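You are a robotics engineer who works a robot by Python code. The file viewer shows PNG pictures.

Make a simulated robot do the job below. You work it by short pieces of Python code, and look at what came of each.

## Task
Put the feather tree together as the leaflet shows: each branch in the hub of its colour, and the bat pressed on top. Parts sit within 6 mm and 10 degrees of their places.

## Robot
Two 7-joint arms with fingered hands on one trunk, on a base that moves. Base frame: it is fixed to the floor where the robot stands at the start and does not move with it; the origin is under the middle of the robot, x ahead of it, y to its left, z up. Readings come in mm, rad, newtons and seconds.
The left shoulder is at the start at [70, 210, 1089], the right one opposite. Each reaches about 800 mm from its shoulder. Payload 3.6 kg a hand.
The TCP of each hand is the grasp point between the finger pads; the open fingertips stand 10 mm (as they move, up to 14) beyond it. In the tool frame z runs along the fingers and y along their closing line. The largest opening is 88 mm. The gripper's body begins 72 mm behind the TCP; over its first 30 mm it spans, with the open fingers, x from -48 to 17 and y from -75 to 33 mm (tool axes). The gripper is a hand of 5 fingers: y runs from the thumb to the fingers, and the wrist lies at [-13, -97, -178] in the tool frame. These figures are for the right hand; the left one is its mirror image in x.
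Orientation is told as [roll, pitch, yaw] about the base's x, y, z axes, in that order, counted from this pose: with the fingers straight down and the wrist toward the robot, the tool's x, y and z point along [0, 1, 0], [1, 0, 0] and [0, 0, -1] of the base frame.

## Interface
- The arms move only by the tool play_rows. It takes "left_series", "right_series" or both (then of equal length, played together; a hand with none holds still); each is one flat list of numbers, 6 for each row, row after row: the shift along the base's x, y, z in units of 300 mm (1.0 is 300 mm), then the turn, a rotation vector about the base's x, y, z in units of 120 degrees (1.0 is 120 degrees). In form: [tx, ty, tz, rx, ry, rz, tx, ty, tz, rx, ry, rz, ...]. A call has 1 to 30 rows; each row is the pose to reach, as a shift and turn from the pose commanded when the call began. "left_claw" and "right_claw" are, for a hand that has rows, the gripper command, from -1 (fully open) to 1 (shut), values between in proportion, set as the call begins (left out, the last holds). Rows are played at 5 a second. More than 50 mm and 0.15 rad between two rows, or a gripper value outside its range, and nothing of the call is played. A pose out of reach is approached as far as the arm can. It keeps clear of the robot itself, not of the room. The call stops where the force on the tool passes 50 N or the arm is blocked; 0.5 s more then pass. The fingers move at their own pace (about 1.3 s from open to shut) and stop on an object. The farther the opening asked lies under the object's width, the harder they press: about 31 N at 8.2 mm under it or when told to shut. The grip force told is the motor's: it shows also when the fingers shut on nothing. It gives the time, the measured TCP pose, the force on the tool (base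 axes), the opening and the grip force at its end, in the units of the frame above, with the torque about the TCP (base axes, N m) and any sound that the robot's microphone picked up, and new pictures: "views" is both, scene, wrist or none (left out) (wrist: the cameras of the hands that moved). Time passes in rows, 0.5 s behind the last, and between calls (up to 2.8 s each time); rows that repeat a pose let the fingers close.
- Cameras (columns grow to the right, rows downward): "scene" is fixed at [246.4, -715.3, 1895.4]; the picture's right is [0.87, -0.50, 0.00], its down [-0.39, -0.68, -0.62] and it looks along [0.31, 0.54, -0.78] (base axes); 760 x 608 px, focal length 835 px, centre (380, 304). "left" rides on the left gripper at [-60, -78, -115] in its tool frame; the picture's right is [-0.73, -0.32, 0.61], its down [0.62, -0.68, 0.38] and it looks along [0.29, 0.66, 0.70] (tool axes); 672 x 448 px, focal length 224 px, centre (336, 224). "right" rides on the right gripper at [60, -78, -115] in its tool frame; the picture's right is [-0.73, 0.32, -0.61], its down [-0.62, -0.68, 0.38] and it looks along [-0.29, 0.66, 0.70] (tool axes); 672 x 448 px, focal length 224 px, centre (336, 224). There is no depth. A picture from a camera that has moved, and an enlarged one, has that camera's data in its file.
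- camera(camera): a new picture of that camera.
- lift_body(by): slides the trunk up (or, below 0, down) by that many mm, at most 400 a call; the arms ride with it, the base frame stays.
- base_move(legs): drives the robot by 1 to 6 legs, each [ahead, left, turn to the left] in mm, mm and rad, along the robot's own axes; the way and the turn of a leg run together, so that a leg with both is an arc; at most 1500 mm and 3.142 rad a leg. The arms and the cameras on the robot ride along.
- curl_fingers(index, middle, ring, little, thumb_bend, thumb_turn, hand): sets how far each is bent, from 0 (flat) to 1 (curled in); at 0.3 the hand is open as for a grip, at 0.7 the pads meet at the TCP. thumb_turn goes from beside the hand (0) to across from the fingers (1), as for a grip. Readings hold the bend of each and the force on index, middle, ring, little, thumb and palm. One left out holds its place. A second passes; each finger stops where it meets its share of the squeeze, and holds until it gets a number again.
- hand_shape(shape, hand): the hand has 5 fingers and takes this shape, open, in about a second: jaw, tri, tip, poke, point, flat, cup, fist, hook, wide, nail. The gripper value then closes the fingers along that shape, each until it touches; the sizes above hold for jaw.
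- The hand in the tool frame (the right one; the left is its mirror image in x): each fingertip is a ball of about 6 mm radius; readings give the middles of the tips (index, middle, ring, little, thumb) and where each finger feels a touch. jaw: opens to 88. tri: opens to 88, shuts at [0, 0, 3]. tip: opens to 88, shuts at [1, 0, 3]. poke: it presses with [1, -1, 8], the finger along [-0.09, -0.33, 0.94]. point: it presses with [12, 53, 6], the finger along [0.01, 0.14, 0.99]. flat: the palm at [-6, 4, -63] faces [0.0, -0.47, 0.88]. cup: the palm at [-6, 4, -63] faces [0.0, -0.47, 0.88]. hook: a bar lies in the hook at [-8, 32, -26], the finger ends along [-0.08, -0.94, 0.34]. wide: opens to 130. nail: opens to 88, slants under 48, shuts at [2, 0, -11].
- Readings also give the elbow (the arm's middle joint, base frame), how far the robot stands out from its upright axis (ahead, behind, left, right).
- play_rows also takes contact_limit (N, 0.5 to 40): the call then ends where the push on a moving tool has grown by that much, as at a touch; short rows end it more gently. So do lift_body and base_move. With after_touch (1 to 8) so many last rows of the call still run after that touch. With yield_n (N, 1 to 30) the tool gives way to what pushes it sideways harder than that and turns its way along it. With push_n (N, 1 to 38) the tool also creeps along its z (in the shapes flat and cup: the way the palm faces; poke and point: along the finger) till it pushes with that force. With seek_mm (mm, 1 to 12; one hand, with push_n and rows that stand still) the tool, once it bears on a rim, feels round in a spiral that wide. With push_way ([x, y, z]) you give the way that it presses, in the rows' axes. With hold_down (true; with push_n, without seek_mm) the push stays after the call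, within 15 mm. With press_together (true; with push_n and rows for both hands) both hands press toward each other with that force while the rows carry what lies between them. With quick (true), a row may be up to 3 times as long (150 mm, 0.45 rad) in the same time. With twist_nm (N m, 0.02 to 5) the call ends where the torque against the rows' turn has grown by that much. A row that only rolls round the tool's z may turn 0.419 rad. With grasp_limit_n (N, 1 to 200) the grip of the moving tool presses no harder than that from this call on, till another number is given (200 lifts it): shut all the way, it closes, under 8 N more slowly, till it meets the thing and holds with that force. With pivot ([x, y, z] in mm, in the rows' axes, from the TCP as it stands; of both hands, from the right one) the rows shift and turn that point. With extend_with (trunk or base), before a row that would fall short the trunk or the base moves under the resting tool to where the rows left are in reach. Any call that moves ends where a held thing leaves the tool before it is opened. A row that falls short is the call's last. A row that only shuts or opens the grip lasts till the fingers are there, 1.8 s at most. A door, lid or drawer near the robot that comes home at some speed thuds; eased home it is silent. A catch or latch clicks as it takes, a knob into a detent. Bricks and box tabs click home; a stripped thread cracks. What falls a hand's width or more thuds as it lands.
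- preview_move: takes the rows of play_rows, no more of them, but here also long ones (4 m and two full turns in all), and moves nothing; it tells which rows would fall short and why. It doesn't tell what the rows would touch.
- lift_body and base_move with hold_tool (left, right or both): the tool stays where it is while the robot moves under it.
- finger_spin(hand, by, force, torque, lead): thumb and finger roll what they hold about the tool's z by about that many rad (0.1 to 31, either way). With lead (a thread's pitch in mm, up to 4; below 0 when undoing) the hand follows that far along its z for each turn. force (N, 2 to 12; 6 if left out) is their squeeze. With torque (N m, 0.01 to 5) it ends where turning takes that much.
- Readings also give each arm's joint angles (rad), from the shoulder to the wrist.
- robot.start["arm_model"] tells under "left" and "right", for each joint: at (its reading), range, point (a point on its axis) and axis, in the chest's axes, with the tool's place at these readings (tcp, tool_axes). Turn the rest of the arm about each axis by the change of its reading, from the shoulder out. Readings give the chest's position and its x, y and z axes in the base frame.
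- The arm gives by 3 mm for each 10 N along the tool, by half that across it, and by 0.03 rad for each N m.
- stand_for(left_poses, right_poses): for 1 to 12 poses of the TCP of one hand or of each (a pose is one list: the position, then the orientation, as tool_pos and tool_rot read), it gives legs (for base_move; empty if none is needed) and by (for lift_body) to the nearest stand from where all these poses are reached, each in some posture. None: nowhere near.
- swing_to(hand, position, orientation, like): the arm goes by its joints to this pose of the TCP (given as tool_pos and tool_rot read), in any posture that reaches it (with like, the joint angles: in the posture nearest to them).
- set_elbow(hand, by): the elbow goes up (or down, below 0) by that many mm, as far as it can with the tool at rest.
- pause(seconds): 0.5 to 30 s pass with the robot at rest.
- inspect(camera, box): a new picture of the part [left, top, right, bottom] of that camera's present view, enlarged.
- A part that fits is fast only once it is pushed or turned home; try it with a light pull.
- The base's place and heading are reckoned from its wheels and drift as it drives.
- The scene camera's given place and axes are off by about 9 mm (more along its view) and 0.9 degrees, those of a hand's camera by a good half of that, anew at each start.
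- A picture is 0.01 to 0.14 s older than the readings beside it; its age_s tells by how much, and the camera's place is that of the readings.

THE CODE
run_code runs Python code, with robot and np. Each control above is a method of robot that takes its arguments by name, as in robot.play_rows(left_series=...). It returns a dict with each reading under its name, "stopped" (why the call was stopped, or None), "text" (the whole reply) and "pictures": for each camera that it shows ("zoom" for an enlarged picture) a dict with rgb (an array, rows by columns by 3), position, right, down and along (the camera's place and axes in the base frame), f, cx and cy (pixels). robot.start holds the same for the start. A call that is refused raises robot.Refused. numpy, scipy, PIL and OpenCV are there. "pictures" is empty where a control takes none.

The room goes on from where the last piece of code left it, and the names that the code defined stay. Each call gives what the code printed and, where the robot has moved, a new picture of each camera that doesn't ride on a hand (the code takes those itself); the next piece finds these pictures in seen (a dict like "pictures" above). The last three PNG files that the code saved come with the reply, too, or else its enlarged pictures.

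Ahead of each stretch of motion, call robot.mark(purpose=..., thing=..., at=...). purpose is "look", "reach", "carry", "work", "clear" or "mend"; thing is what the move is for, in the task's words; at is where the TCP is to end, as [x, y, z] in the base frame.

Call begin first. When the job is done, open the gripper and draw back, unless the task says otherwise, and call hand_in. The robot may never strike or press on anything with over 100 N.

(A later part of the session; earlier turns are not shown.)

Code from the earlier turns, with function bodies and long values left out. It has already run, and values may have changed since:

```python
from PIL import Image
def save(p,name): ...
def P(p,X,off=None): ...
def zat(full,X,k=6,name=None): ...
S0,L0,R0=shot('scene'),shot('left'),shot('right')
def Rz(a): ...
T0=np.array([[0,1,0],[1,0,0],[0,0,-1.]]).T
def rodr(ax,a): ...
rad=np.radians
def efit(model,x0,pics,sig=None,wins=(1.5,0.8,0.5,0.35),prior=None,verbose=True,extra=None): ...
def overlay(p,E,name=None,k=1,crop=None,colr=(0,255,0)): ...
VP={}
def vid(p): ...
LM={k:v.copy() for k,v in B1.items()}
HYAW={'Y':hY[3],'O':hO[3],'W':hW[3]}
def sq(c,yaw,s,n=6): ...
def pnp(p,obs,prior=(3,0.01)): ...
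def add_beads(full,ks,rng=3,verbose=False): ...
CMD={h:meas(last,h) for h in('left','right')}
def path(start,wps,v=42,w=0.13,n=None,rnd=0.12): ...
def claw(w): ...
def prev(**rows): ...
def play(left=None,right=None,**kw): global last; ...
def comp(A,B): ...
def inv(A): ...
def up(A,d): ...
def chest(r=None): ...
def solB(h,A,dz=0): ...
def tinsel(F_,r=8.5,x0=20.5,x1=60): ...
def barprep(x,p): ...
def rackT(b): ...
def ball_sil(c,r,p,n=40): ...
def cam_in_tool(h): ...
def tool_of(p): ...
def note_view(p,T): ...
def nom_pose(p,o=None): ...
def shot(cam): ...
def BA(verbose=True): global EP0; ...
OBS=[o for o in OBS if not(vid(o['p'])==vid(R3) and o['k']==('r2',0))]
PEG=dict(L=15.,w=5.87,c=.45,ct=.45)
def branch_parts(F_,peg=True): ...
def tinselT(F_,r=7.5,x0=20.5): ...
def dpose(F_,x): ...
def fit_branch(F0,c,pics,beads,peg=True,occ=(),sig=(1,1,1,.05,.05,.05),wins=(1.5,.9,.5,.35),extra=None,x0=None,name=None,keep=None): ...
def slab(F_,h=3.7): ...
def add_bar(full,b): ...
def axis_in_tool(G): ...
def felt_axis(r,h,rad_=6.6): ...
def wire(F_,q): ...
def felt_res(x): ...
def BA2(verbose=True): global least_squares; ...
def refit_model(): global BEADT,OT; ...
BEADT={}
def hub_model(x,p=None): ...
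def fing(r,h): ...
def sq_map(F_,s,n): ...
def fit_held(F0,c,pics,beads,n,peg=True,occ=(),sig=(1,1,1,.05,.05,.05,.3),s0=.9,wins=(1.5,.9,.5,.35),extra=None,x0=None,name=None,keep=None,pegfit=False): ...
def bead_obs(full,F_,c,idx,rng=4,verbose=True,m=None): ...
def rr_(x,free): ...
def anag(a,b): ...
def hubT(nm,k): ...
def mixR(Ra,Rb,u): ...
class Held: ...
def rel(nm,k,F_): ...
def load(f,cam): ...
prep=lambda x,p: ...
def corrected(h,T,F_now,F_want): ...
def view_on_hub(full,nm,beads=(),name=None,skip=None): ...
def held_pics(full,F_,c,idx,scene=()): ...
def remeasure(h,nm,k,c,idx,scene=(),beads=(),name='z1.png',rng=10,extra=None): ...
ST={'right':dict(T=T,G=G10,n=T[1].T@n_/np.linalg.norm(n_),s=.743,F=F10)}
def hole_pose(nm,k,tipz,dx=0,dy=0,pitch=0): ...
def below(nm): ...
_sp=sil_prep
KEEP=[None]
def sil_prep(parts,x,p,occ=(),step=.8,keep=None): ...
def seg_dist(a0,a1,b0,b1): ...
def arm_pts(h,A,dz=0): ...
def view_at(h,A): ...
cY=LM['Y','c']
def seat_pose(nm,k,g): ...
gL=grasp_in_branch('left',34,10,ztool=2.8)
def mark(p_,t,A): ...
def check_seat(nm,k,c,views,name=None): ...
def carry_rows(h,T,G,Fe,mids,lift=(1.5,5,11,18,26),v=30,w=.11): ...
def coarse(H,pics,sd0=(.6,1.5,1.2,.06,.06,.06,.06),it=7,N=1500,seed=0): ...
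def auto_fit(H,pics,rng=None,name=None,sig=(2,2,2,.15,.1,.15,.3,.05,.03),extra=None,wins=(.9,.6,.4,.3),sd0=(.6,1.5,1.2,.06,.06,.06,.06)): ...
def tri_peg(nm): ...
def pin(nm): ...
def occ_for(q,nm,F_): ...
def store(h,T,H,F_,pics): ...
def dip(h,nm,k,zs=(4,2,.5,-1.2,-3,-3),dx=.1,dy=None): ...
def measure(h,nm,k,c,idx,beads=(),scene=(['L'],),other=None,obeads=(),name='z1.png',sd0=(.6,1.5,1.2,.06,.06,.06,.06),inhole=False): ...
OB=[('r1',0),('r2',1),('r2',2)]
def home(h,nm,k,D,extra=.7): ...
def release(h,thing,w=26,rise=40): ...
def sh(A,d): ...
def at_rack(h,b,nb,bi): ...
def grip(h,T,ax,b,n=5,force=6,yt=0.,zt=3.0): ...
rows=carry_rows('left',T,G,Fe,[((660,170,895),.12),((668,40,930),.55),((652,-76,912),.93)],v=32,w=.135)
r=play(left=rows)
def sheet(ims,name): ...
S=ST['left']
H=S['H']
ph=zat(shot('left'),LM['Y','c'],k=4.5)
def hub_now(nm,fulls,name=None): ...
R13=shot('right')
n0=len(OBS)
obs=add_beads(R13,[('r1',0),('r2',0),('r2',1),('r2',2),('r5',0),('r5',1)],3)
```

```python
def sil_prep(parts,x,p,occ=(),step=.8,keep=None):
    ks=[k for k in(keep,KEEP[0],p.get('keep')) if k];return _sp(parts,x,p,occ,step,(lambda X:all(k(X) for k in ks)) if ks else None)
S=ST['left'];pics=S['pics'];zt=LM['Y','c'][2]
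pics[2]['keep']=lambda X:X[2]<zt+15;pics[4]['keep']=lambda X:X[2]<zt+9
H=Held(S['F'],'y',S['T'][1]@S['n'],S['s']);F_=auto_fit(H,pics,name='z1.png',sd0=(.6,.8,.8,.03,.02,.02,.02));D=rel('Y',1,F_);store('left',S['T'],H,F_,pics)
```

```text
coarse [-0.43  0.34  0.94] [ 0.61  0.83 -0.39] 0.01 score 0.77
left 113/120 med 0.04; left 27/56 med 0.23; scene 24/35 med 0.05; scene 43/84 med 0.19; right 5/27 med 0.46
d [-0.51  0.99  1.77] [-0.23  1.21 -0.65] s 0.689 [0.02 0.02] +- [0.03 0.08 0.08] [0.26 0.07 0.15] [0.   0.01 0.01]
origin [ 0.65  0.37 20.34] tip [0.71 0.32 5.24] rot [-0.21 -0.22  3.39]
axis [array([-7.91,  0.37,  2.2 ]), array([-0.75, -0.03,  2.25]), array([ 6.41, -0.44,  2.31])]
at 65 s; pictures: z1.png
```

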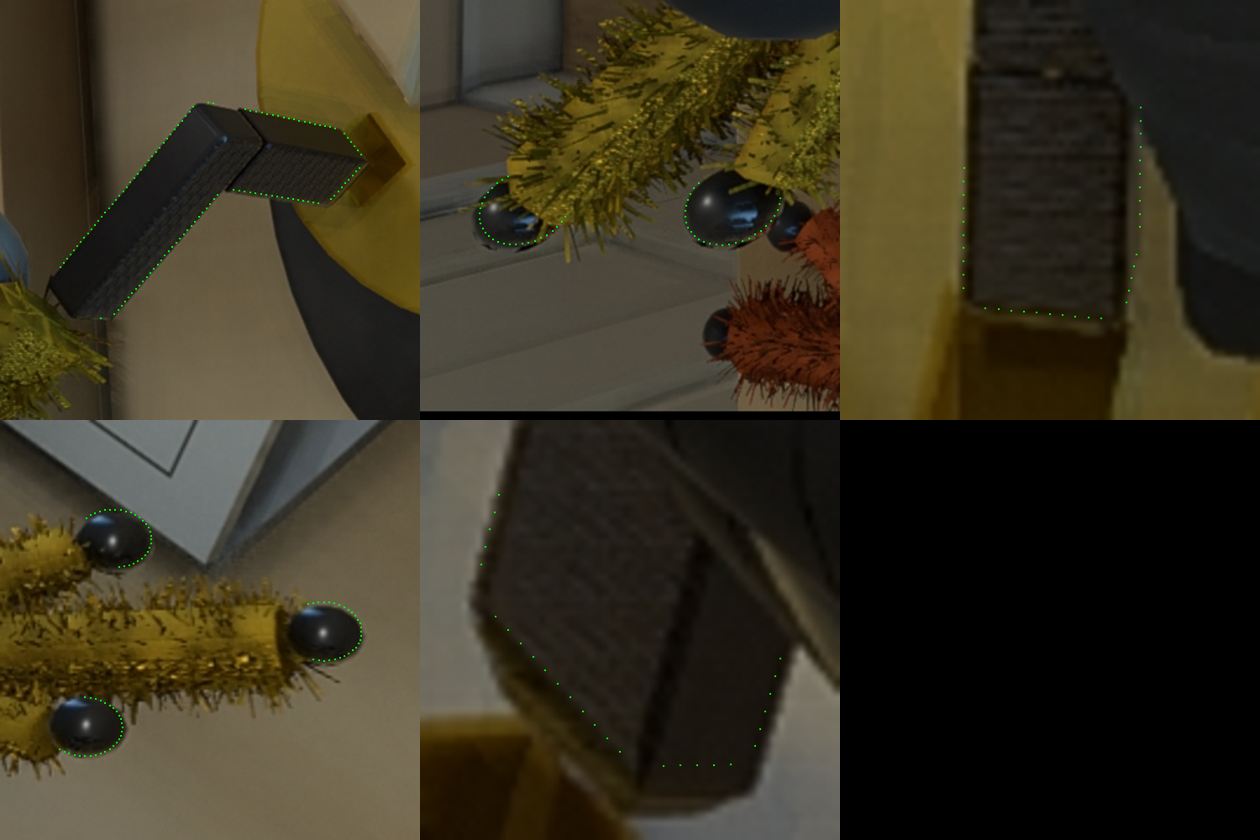

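```python
PEG.update(L=16.2,ct=1.1,ch=1.1)
S=ST['left'];H=Held(S['F'],'y',S['T'][1]@S['n'],S['s']);F_=H.fit(pics,sig=(2,2,2,.15,.1,.15,.3,.05,.03),wins=(.7,.5,.35),name='z2.png');D=rel('Y',1,F_);store('left',S['T'],H,F_,pics)
def insert(h,nm,k,dx=.1,dy=0,zs=(1.8,0,-2.5,-6,-10,-13.5,-16.5),limit=3):
    S=ST[h];W_=[corrected(h,S['T'],S['F'],hole_pose(nm,k,z,dx=dx,dy=dy)) for z in zs]
    rows=[((CMD[h][0]+W_[0][0])/2,mixR(CMD[h][1],W_[0][1],.6))]+W_
    r=play(**{h:rows},contact_limit=limit);fing(r,h);return r
assert np.abs(D[0][:2]).max()<2
r=insert('left','Y',1)
D=measure('left','Y',1,'y',[0,2],[('r5',1),('r5',2),('r2',2)],scene=([0,1,2],),inhole=True,sd0=(.4,.6,.6,.04,.04,.04,.1))
```

```text
left 111/120 med 0.06; left 26/56 med 0.24; scene 21/32 med 0.07; scene 48/84 med 0.16; right 5/26 med 0.32
d [-0.02  0.07  0.27] [-0.45  0.1  -0.08] s 0.691 [0.01 0.02] +- [0.04 0.08 0.09] [0.27 0.07 0.14] [0.   0.01 0.01]
origin [ 0.62  0.45 20.61] tip [0.67 0.26 4.41] rot [-0.66 -0.13  3.31]
axis [array([-7.87,  0.24,  2.  ]), array([-0.71, -0.17,  2.07]), array([ 6.45, -0.58,  2.14])]
left rows 8 miss [ 0.01  0.34 14.  ] [ 0.07  0.1  -0.09] F [1.6, -2.9, 1.5] T [-0.03, -0.01, 0.01] w 10.2 6.1 q [1.405, 0.271, -2.023, 1.534, 1.848, -0.677, -1.361]
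t 66.9 stopped stopped in row 7 (left hand): the force on the tool changed by as much as was asked; the commanded pose now lies on the row's line, as far along as the tool got chest z 1286.1 ["left joints allow a turn about the tool's z of: [2.618, -0.349]", "stopped in row 7 (left hand): the force on the tool changed by as much as was asked; the commanded pose now lies on the row's line, as far along as the tool got"]
left tips [[-7.1, 8.1, 2.7], [8.2, 7.7, 1.9], [0.9, -11.1, 2.0]] ff [1.7, 3.1, 0.0, 0.0, 4.8, 0.0] touch [[-8.3, 4.3, 2.1], [8.1, 3.6, 2.6], None, None, [0.7, -6.3, 2.2]]
view [ 0.1   2.53 -0.32] [ 0.02 -0.05  0.04] inl 78 beads 2
coarse [ 0.82 -0.32  0.03] [-0.54  1.67 -0.62] -0.02 score 0.91
left 116/119 med 0.03; left 37/56 med 0.08; scene 73/84 med 0.05
d [0.3  0.14 2.57] [-0.59  2.44 -0.02] s 0.674 [ 0.05 -0.02] +- [0.07 0.12 0.21] [0.25 0.13 0.12] [0.   0.   0.01]
origin [-0.24  0.13 16.2 ] tip [-0.96  0.01  0.02] rot [-0.42  2.53 -0.17]
axis [array([-6.94, -0.23,  0.77]), array([ 0.22, -0.6 ,  1.14]), array([ 7.37, -0.97,  1.52])]
tool-cmd [ 0.5   1.87 -0.57]
at 67 s; pictures: scene, z2.png, z1.png
```

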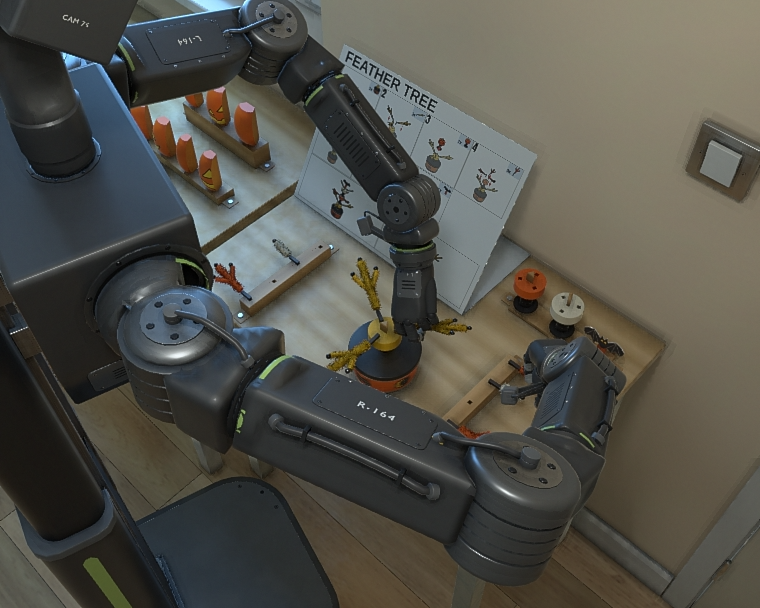

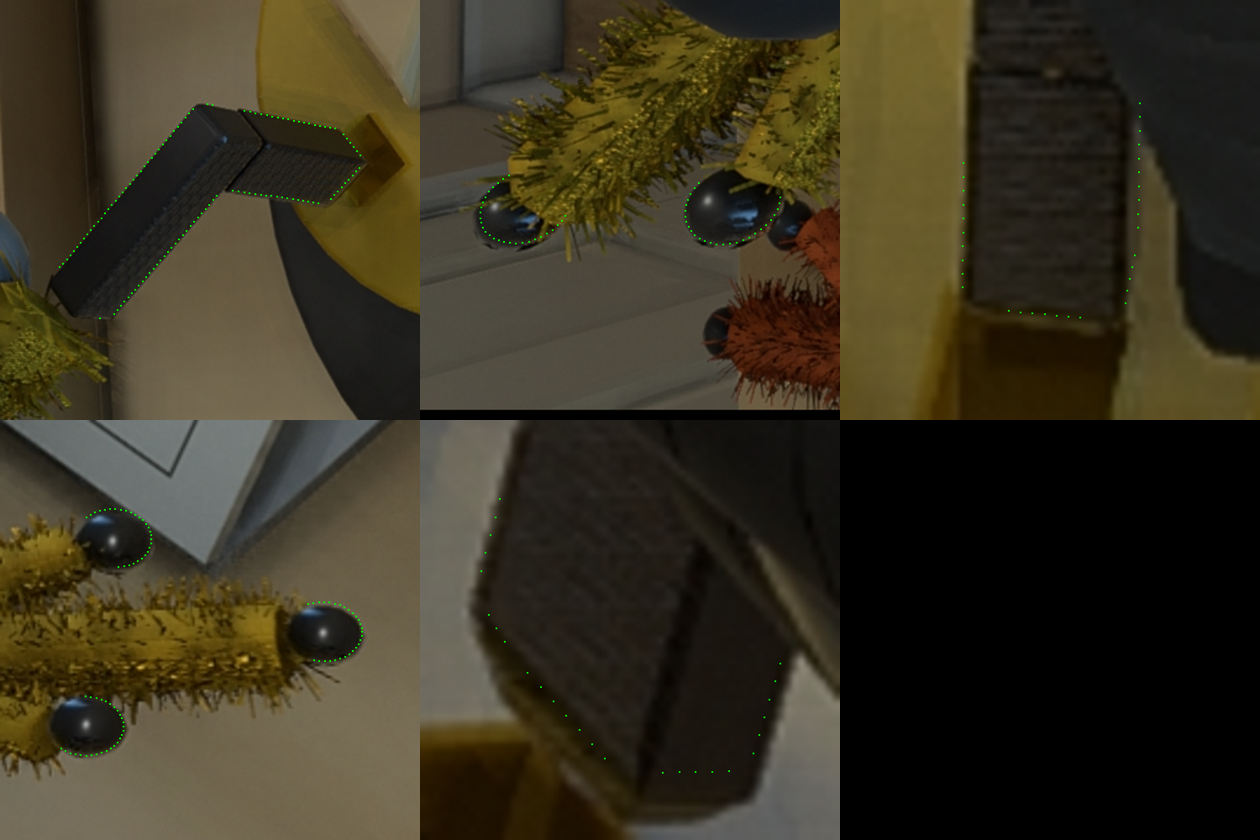

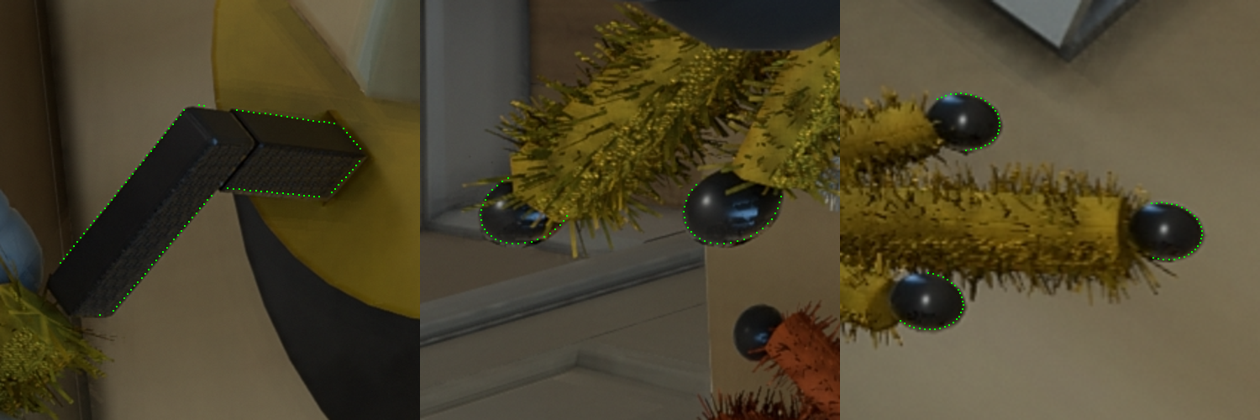

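```python
R14=shot('right');n0=len(OBS);obs=add_beads(R14,[('r1',0),('r2',0),('r2',1),('r2',2),('r5',0),('r5',1)],3);del OBS[n0:];print(pnp(R14,obs,(.7,.001)))
S=ST['left'];H=S['H'];ims=[]
for f_ in(R14,S0):
    q=zat(f_,S['F'][0]+[0,0,-10]);q['use']=['L'];q['keep']=lambda X:X[2]<zt+10
    ims.append(overlay(q,np.r_[H.prep(H.x,q)(H.x),sq(LM['Y',1],HYAW['Y']+2*np.pi/3,6.4)],crop=1.8))
ims=[Image.fromarray((255*(np.asarray(i)/255.)**.6).astype('uint8')) for i in ims];sheet(ims,'z1.png')
```

```text
(array([-0.18,  0.29, -0.23,  0.  ,  0.  , -0.  ]), np.float64(0.061107347904169274))
at 67 s; pictures: z1.png
```

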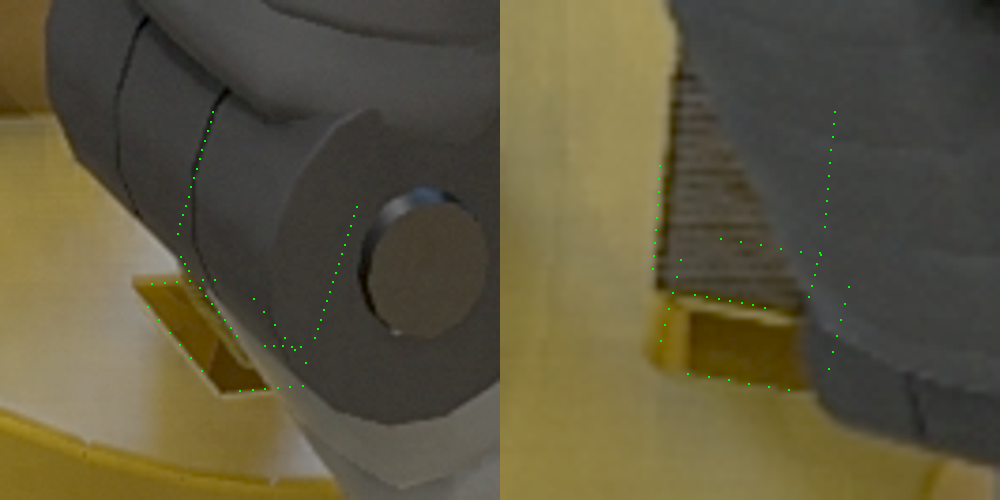

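```python
mark('mend','yellow branch',seat_pose('Y',1,gL))
S=ST['left'];A=corrected('left',S['T'],S['F'],hole_pose('Y',1,.8,dx=.1,pitch=.5))
r=play(left=[A,A,A]);fing(r,'left')
D=measure('left','Y',1,'y',[0,2],[('r5',1),('r5',2),('r2',2)],scene=([0,1,2],),inhole=True,sd0=(.4,.6,.6,.04,.04,.04,.05))
```

```text
left rows 3 miss [ 1.57  1.67 -0.83] [ 0.1  -0.16 -0.15] F [0.5, 0.0, 0.1] T [-0.03, -0.01, 0.02] w 10.2 6.2 q [1.417, 0.286, -2.037, 1.573, 1.799, -0.634, -1.33]
t 67.8 stopped None chest z 1286.1 ["left joints allow a turn about the tool's z of: [2.793, -0.349]"]
left tips [[-7.1, 8.1, 2.7], [8.2, 7.7, 1.9], [-0.5, -11.2, 1.0]] ff [1.8, 2.9, 0.1, 0.0, 4.7, 0.0] touch [[-8.7, 3.7, 2.3], [8.4, 3.0, 1.6], None, None, [1.0, -6.4, 2.5]]
view [-0.29  1.56 -0.08] [-0.03 -0.04 -0.04] inl 75 beads 2
coarse [-0.47  0.04  0.12] [-1.   -0.03  1.87] 0.0 score 0.89
left 117/120 med 0.04; left 34/56 med 0.16; scene 72/84 med 0.08
d [-0.39 -0.75 -0.56] [-0.44 -0.22  1.17] s 0.668 [-0.05  0.  ] +- [0.08 0.13 0.23] [0.26 0.14 0.13] [0.   0.01 0.01]
origin [-0.63  0.15 16.23] tip [-0.68  0.07  0.03] rot [-0.28  0.17  1.01]
axis [array([-7.47,  0.03,  1.05]), array([-0.32, -0.5 ,  1.43]), array([ 6.82, -1.03,  1.8 ])]
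tool-cmd [ 0.65  2.77 -0.72]
at 68 s; pictures: scene, z1.png
```

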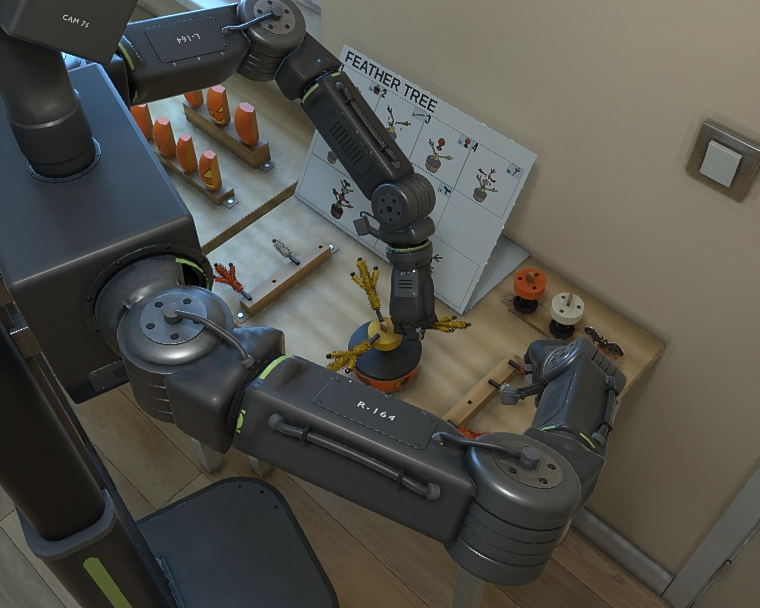

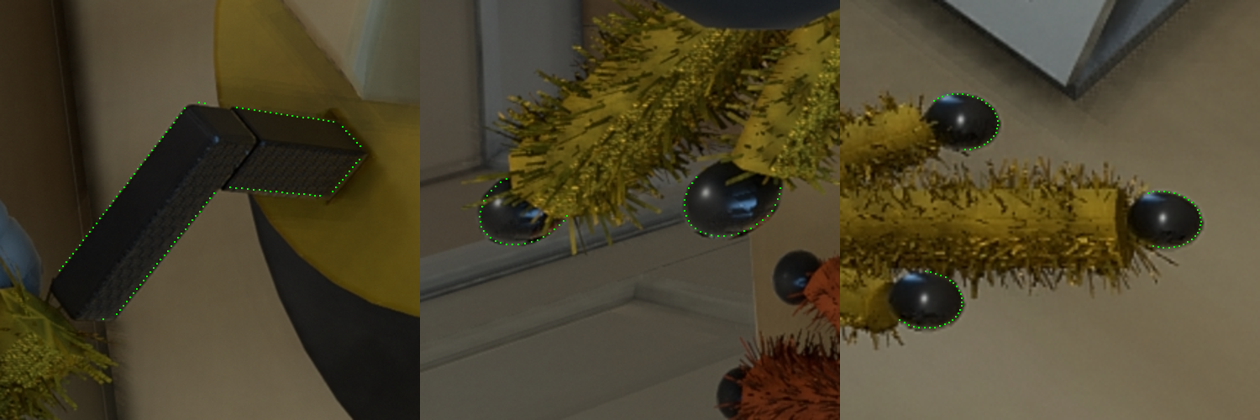

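```python
mark('carry','yellow branch',seat_pose('Y',1,gL))
S=ST['left'];W_=[corrected('left',S['T'],S['F'],hole_pose('Y',1,z,dx=.45)) for z in(0.2,-.8,-2.5,-6,-10,-13.5,-16.3)]
r=play(left=W_,contact_limit=3);fing(r,'left')
D=measure('left','Y',1,'y',[0,2],[('r5',1),('r5',2),('r2',2)],scene=([0,1,2],),inhole=True,sd0=(.4,.6,.6,.04,.04,.04,.1))
```

```text
left rows 7 miss [-0.1   0.24  0.41] [-0.28 -0.06  0.28] F [0.5, 0.7, 2.8] T [0.03, -0.02, -0.01] w 9.6 6.5 q [1.374, 0.274, -2.033, 1.531, 1.791, -0.625, -1.368]
t 69.6 stopped None chest z 1286.1 ["left joints allow a turn about the tool's z of: [2.793, -0.349]"]
left tips [[-7.1, 8.1, 2.7], [8.0, 6.7, 3.0], [-0.5, -11.2, 1.0]] ff [1.2, 2.6, 0.0, 0.0, 5.0, 0.0] touch [[-7.4, 5.2, 1.0], [8.1, 2.9, 2.7], None, None, [-0.1, -8.0, 1.9]]
view [ 0.86  2.51 -0.23] [-0.01 -0.07 -0.02] inl 80 beads 2
coarse [-1.21 -0.05  0.63] [1.25 2.56 1.73] 0.18 score 0.84
left 59/75 med 0.03; left 37/56 med 0.07; scene 65/84 med 0.06
d [-1.83 -0.21  2.73] [2.03 3.17 1.03] s 0.837 [-0.09 -0.01] +- [0.08 0.15 0.28] [0.3  0.16 0.12] [0.   0.01 0.02]
origin [-1.24 -0.72  3.05] tip [ -2.07  -0.25 -13.12] rot [1.7  2.93 1.44]
axis [array([-8.48, -0.19, -0.6 ]), array([-1.37, -0.72,  0.18]), array([ 5.74, -1.24,  0.95])]
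tool-cmd [ 0.58  2.54 -0.15]
at 70 s; pictures: scene, z1.png
```

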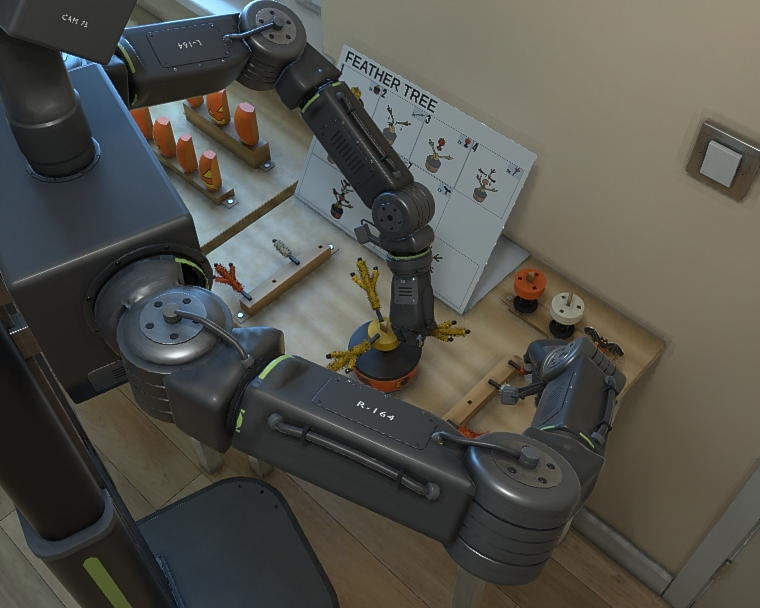

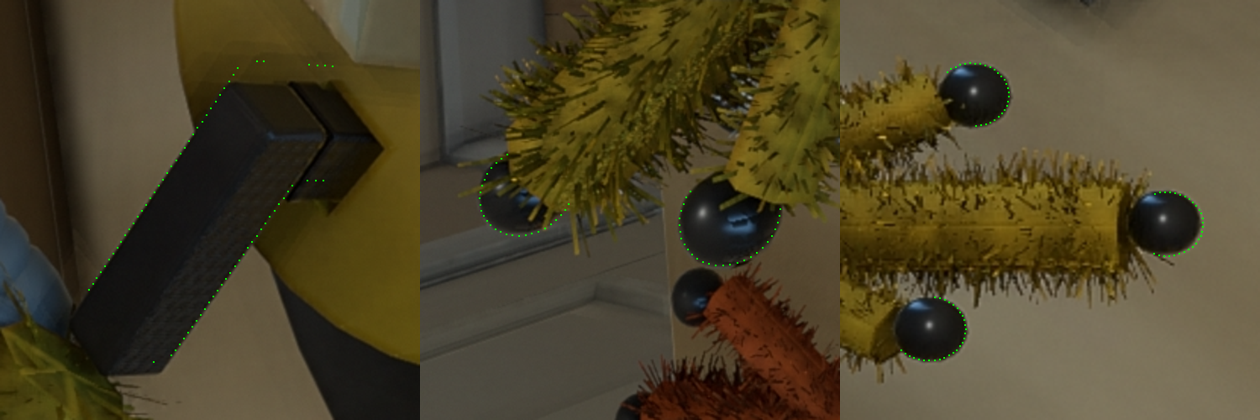

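```python
def refit_in(h,nm,k,z0,pitch,s0=None,name='z1.png'):
    S=ST[h];KEEP[0]=below(nm);F0=comp(hubT(nm,k),(np.array([.2,0,z0]),rodr([0,1,0],rad(pitch))));H=Held(F0,S['H'].c,S['T'][1]@S['n'],s0 or S['s'])
    x0=coarse(H,S['pics'],(.15,.5,.8,.02,.015,.03,.06));F_=H.fit(S['pics'],x0,sig=(.2,.4,2,.03,.03,.08,.3,.03,.03),wins=(.7,.5,.35),name=name);KEEP[0]=None
    D=rel(nm,k,F_);store(h,S['T'],H,F_,S['pics']);return D
D=refit_in('left','Y',1,3.2,3)
```

```text
coarse [-0.67 -0.22 -0.63] [ 1.13 -0.46  1.12] -0.01 score 0.73
left 61/72 med 0.06; left 32/56 med 0.08; scene 65/84 med 0.05
d [-0.96 -1.31 -1.34] [ 1.49 -0.83  1.67] s 0.838 [-0.04 -0.02] +- [0.09 0.14 0.24] [0.3  0.16 0.11] [0.   0.01 0.02]
origin [-0.83 -1.31  1.92] tip [ -1.45  -0.89 -14.27] rot [1.54 2.17 1.64]
axis [array([-8.36,  0.44,  0.15]), array([-1.25, -0.13,  0.84]), array([ 5.87, -0.7 ,  1.53])]
at 70 s; pictures: z1.png
```

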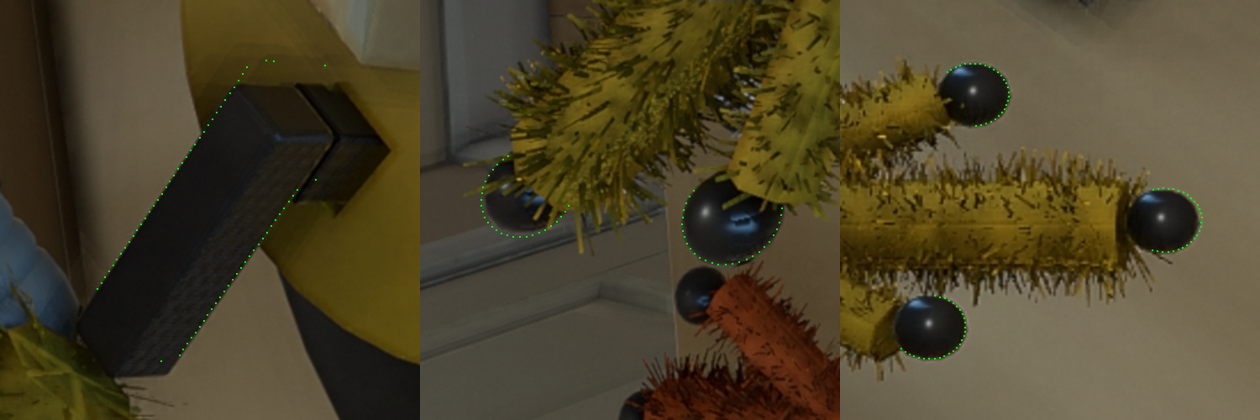

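```python
S=ST['left'];KEEP[0]=below('Y');res_=[]
for z0 in (3,4.5,6,7.5):
    F0=comp(hubT('Y',1),(np.array([.2,0,z0]),rodr([0,1,0],rad(3+(z0-3)*.4))));H=Held(F0,'y',S['T'][1]@S['n'],.84)
    F_=H.fit(S['pics'],sig=(.3,.4,2,.03,.03,.08,.3,.03,.03),wins=(1.5,1.,.7,.5,.35));rel('Y',1,F_);res_.append(overlay(S['pics'][0],H.prep(H.x,S['pics'][0])(H.x),crop=1.5).resize((420,420)))
KEEP[0]=None;sheet(res_,'z1.png')
```

```text
left 58/73 med 0.02; left 34/56 med 0.08; scene 70/84 med 0.04
d [-1.24 -0.95 -0.5 ] [ 2.11 -0.3   1.68] s 0.832 [ 0.01 -0.01] +- [0.09 0.14 0.25] [0.31 0.15 0.13] [0.   0.01 0.02]
origin [-1.07 -0.95  2.56] tip [ -1.84  -0.36 -13.61] rot [2.15 2.7  1.63]
left 59/73 med 0.02; left 36/56 med 0.08; scene 67/84 med 0.04
d [-1.19 -0.88 -1.87] [ 2.   -0.83  1.63] s 0.834 [ 0.01 -0.01] +- [0.09 0.14 0.24] [0.31 0.15 0.13] [0.   0.01 0.02]
origin [-1.11 -0.88  2.71] tip [ -1.9   -0.31 -13.46] rot [2.05 2.77 1.57]
left 59/74 med 0.02; left 36/56 med 0.08; scene 66/84 med 0.04
d [-1.1  -0.81 -3.26] [ 1.91 -1.37  1.58] s 0.835 [ 0.02 -0.01] +- [0.09 0.14 0.24] [0.3  0.15 0.13] [0.   0.01 0.02]
origin [-1.14 -0.81  2.83] tip [ -1.95  -0.27 -13.34] rot [1.97 2.83 1.51]
left 38/84 med 0.11; left 23/56 med 0.10; scene 31/84 med 0.11
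d [-0.04  0.6   0.9 ] [ 3.32  1.58 -1.04] s 0.79 [-0.1   0.04] +- [0.16 0.15 0.33] [0.51 0.2  0.17] [0.01 0.01 0.03]
origin [0.24 0.6  8.4 ] tip [-1.55  1.55 -7.68] rot [ 3.28  6.37 -1.18]
at 70 s; pictures: z1.png
```

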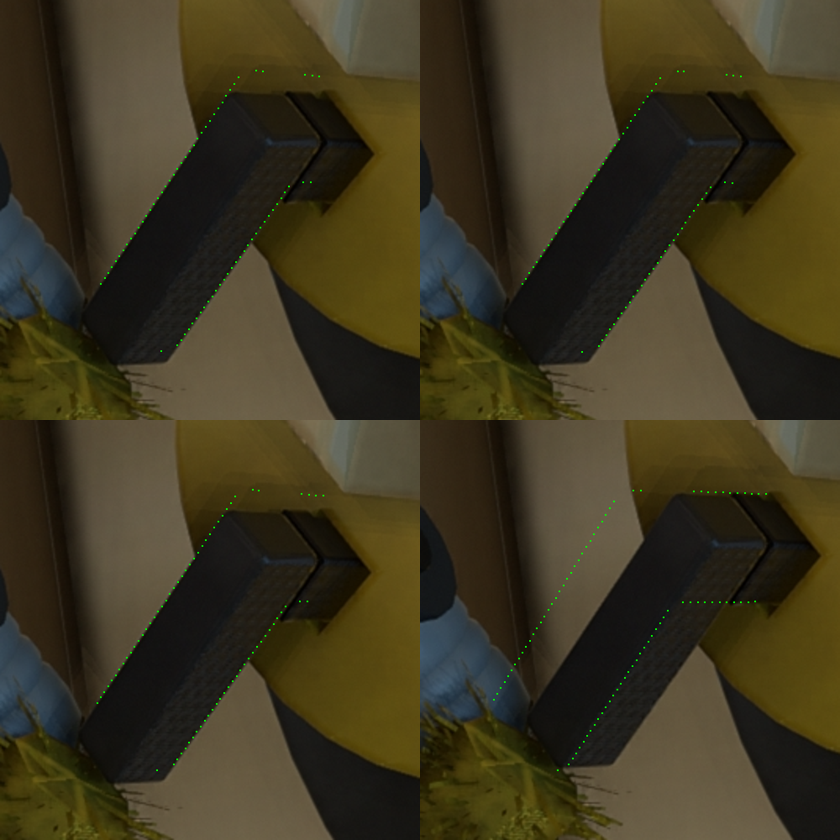

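```python
def about(A,c,R,d=(0,0,0)):return c+R@(A[0]-c)+np.asarray(d,float),R@A[1]
Hh=hubT('Y',1);c=Hh[0]+[0,0,-5];ay=Hh[1][:,1];c0=CMD['left']
rows=[about(c0,c,rodr(ay,rad(a)),[0,0,-d]) for a,d in((-2,0),(-4,.8),(-4.5,2.3),(-4.5,3.8),(-4.5,4.5))]
r=play(left=rows,contact_limit=4);fing(r,'left')
Lx=shot('left');view_on_hub(Lx,'Y');q=zat(Lx,Hh[0]+Hh[1]@[6,0,3]);overlay(q,np.concatenate(branch_parts(Hh,False)),'z1.png',k=1.5)
qs=zat(S0,Hh[0]+Hh[1]@[60,0,10]);overlay(qs,Hh[0]+BEADT['y']@Hh[1].T,'z2.png');
```

```text
left rows 5 miss [0.65 0.31 0.69] [ 0.08 -0.23  0.23] F [0.7, -1.2, 2.0] T [0.03, 0.01, 0.04] w 9.5 6.4 q [1.381, 0.304, -2.061, 1.59, 1.696, -0.534, -1.318]
t 70.7 stopped None chest z 1286.1 ["left joints allow a turn about the tool's z of: [2.967, -0.175]"]
left tips [[-7.1, 8.1, 2.7], [8.0, 6.7, 3.0], [-0.5, -11.2, 1.0]] ff [1.4, 3.0, 0.1, 0.0, 4.6, 0.0] touch [[-8.0, 5.0, 2.3], [8.7, 4.4, 3.4], None, None, [0.2, -8.4, 1.7]]
view [ 0.06  2.47 -0.03] [ 0.02 -0.    0.02] inl 76 beads 0
at 71 s; pictures: scene, z1.png, z2.png
```

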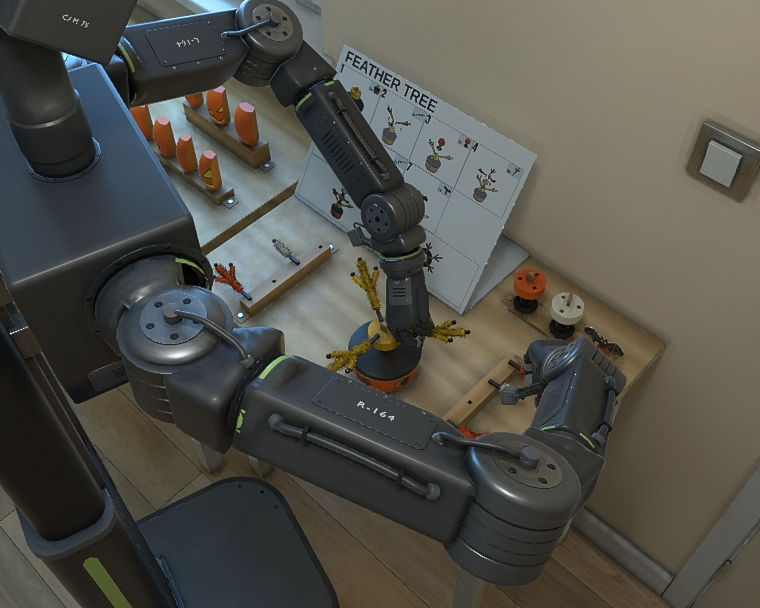

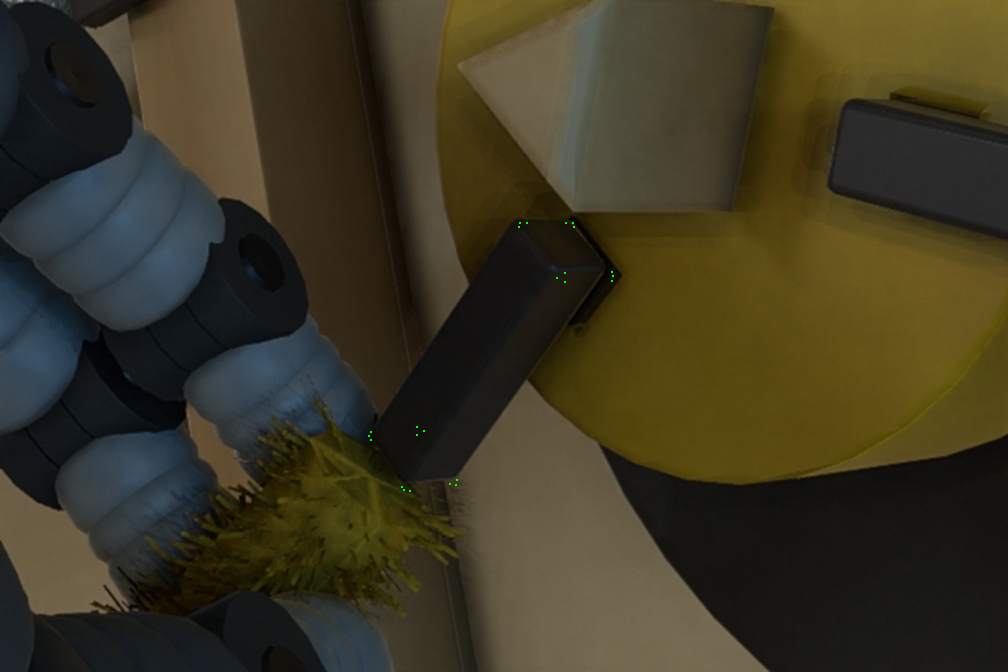

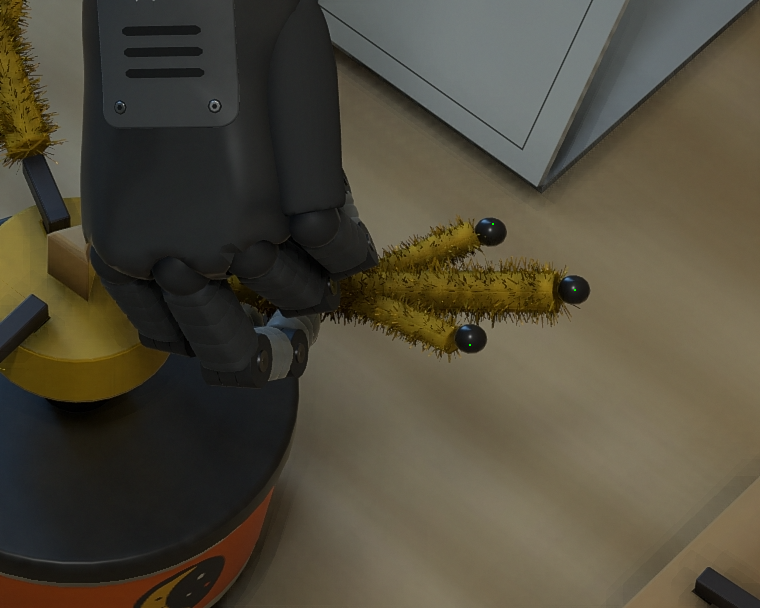

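```python
print(LM['O','c'],LM['W','c'],LM['Y','c'],{k:np.degrees(v) for k,v in HYAW.items()},chest()[0])
for yaw in (5,16,30,46):
    R=Rz(rad(yaw))@T0
    for dz in (0,-50,-100,-150):
        print(yaw,dz,[round(float(solB('right',(c_+[0,0,z],R),dz)[0]),2) for c_,z in((LM['O','c'],-6),(LM['O','c'],30),(LM['W','c'],-6),(LM['Y','c'],67),(LM['Y','c'],100),(LM['Y','c'],141),(LM['Y','c'],175))])
for pos,yaw in [((560,190,960),-50),((520,200,940),-50),((540,170,980),-60),((520,180,960),-40)]:
    A=(np.array(pos,float),Rz(rad(yaw))@T0);print(pos,yaw,[round(float(solB('left',A,dz)[0]),2) for dz in(0,-60)],P(view_at('left',A),cY+[0,0,15]),P(view_at('left',A),cY+[0,0,85]))
```

```text
[897.64 -72.51 837.01] [ 918.73 -144.52  837.02] [630.42 -57.63 864.  ] {'Y': np.float64(198.4935542871389), 'O': np.float64(16.33343367656619), 'W': np.float64(196.32324607904113)} [ 235.9  -51.6 1286.1]
5 0 [0.35, 0.47, 0.38, 0.2, 0.22, 0.26, 0.23]
5 -50 [0.5, 0.55, 0.61, 0.24, 0.26, 0.22, 0.21]
5 -100 [0.56, 0.58, 0.68, 0.24, 0.22, 0.2, 0.21]
5 -150 [0.58, 0.56, 0.64, 0.21, 0.2, 0.22, 0.25]
16 0 [0.38, 0.5, 0.29, 0.26, 0.27, 0.25, 0.21]
16 -50 [0.53, 0.59, 0.63, 0.28, 0.24, 0.2, 0.18]
16 -100 [0.6, 0.63, 0.72, 0.22, 0.19, 0.18, 0.19]
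16 -150 [0.63, 0.64, 0.72, 0.19, 0.18, 0.19, 0.22]
30 0 [0.22, 0.5, -1.0, 0.37, 0.31, 0.25, 0.21]
30 -50 [0.53, 0.6, 0.59, 0.28, 0.23, 0.2, 0.18]
30 -100 [0.62, 0.66, 0.71, 0.22, 0.19, 0.18, 0.18]
30 -150 [0.67, 0.68, 0.76, 0.18, 0.18, 0.19, 0.22]
46 0 [-1.0, 0.35, -1.0, 0.4, 0.34, 0.28, 0.24]
46 -50 [0.47, 0.56, -1.0, 0.31, 0.27, 0.23, 0.21]
46 -100 [0.59, 0.64, 0.61, 0.25, 0.22, 0.21, 0.22]
46 -150 [0.65, 0.68, 0.72, 0.21, 0.21, 0.22, 0.25]
(560, 190, 960) -50 [0.13, 0.03] [365.84 112.07] [337.9   71.99]
(520, 200, 940) -50 [0.09, -1.0] [338.67 106.99] [307.69  68.06]
(540, 170, 980) -60 [0.06, -1.0] [338.2 151.2] [309.44 121.81]
(520, 180, 960) -40 [-1.0, -1.0] [368.16 108.54] [340.6   67.84]
at 71 s; pictures: none, as the robot has not moved
```

```python
for pos,yaw,roll in [((600,200,940),-60,0),((600,200,940),-60,15),((570,200,930),-55,15),((620,210,930),-70,10),((580,200,920),-60,10),((560,200,920),-45,15)]:
    A=(np.array(pos,float),Rz(rad(yaw))@T0@rodr([1,0,0],rad(roll)));print(pos,yaw,roll,round(float(solB('left',A)[0]),2),P(view_at('left',A),cY+[0,0,15]),P(view_at('left',A),cY+[0,0,85]),P(view_at('left',A),cY+[0,0,175]),view_at('left',A)['pose'][0])
def hub_grasp(nm,yaw=16.3):return LM[nm,'c']+[0,0,-6],Rz(rad(yaw))@T0
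GA=hub_grasp('O');rowsR=path(CMD['right'],[(np.array([860,-120,915.]),mixR(CMD['right'][1],GA[1],.85)),up(GA,55),up(GA,18)],v=34)+[up(GA,d) for d in(8,2,0,0)]
prev(right=rowsR);print(len(rowsR))
```

```text
(600, 200, 940) -60 0 0.36 [356.39 102.58] [325.65  59.21] [265.3  -25.92] [ 501.46  240.69 1055.79]
(600, 200, 940) -60 15 0.35 [327.    62.42] [289.96   6.66] [ 199.28 -129.85] [ 517.89  212.25 1073.71]
(570, 200, 930) -55 15 0.26 [317.7   56.26] [277.53  -2.12] [ 177.92 -146.89] [ 487.13  205.04 1063.71]
(620, 210, 930) -70 10 0.49 [317.12  78.47] [279.11  29.56] [194.9  -78.81] [ 537.34  247.09 1058.7 ]
(580, 200, 920) -60 10 0.32 [316.26  72.49] [276.04  19.57] [ 184.1 -101.4] [ 492.16  222.17 1048.7 ]
(560, 200, 920) -45 15 0.22 [338.87  29.15] [300.05 -44.62] [ 194.45 -245.3 ] [ 477.52  190.58 1053.71]
every row is in reach
right fingertips at the last pose, as now bent (base frame): [[914.0, -62.0, 829.0], [918.0, -76.0, 828.0], [898.0, -96.0, 878.0], [900.0, -105.0, 884.0], [879.0, -79.0, 829.0]]
15
at 71 s; pictures: scene
```

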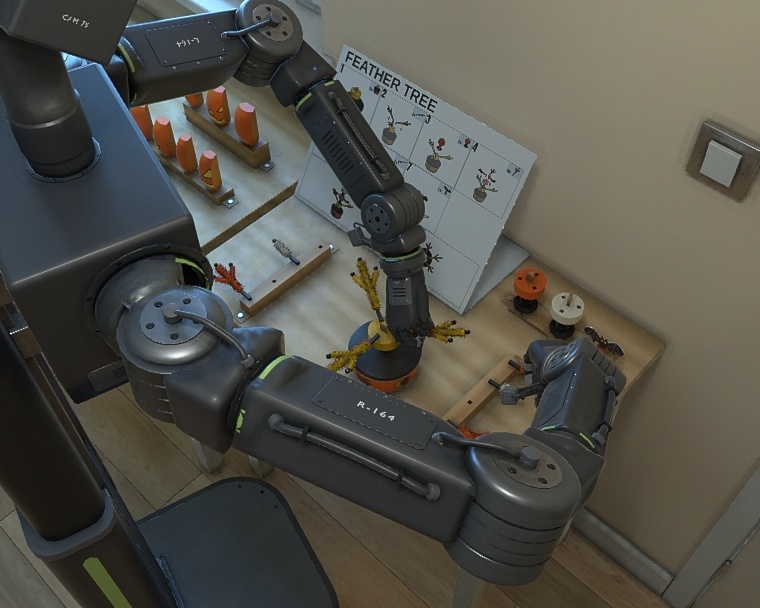

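```python
r=release('left','yellow branch',24,45)
WAIT_L=(np.array([600,200,940.]),Rz(rad(-60))@T0)
rowsL=path(CMD['left'],[(np.array([645,10,950.]),mixR(CMD['left'][1],WAIT_L[1],.4)),WAIT_L],v=38)
rowsR=[CMD['right']]*2+rowsR
mark('reach','orange hub',GA)
r=play(left=rowsL,right=rowsR,right_claw=claw(68));fing(r,'right')
R15=shot('right');save(R15,'z1.png');zat(R15,LM['O','c']+[0,0,-20],k=3,name='z2.png');L9=shot('left');save(L9,'z3.png')
```

```text
left rows 5 miss [ 0.05  0.91 -0.01] [ 0.08 -0.23  0.23] F [-0.5, -0.7, -0.1] T [0.01, -0.03, -0.02] w 23.8 0.0 q [1.464, 0.342, -2.025, 1.691, 1.695, -0.59, -1.246]
t 73.2 stopped None chest z 1286.1 ["left joints allow a turn about the tool's z of: [3.142, -2.793]"]
left rows 17 miss [ 1.5  1.7 -0.6] [0.22 0.19 0.24] F [-0.1, -0.1, 0.1] T [0.04, -0.03, 0.0] w 23.8 0.0 q [1.55, 1.407, -2.173, 2.157, 1.456, -0.445, -0.396]
right rows 17 miss [-0.44 -2.09  0.29] [-0.32  0.27  0.03] F [0.2, 0.2, -0.5] T [-0.02, 0.01, -0.02] w 66.5 0.0 q [1.154, -0.009, -1.901, 0.522, 1.216, -0.464, 0.614]
t 77.7 stopped None chest z 1287.6 ["left joints allow a turn about the tool's z of: [3.316, 0.0]", "right joints allow a turn about the tool's z of: [0.349, 0.0]"]
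right tips [[8.5, 40.8, 4.3], [-6.2, 40.3, 2.7], [0.4, -40.4, 1.4]] ff [0.0, 0.0, 0.0, 0.0, 0.0, 0.0] touch None
at 78 s; pictures: scene, z1.png, z2.png, z3.png
```

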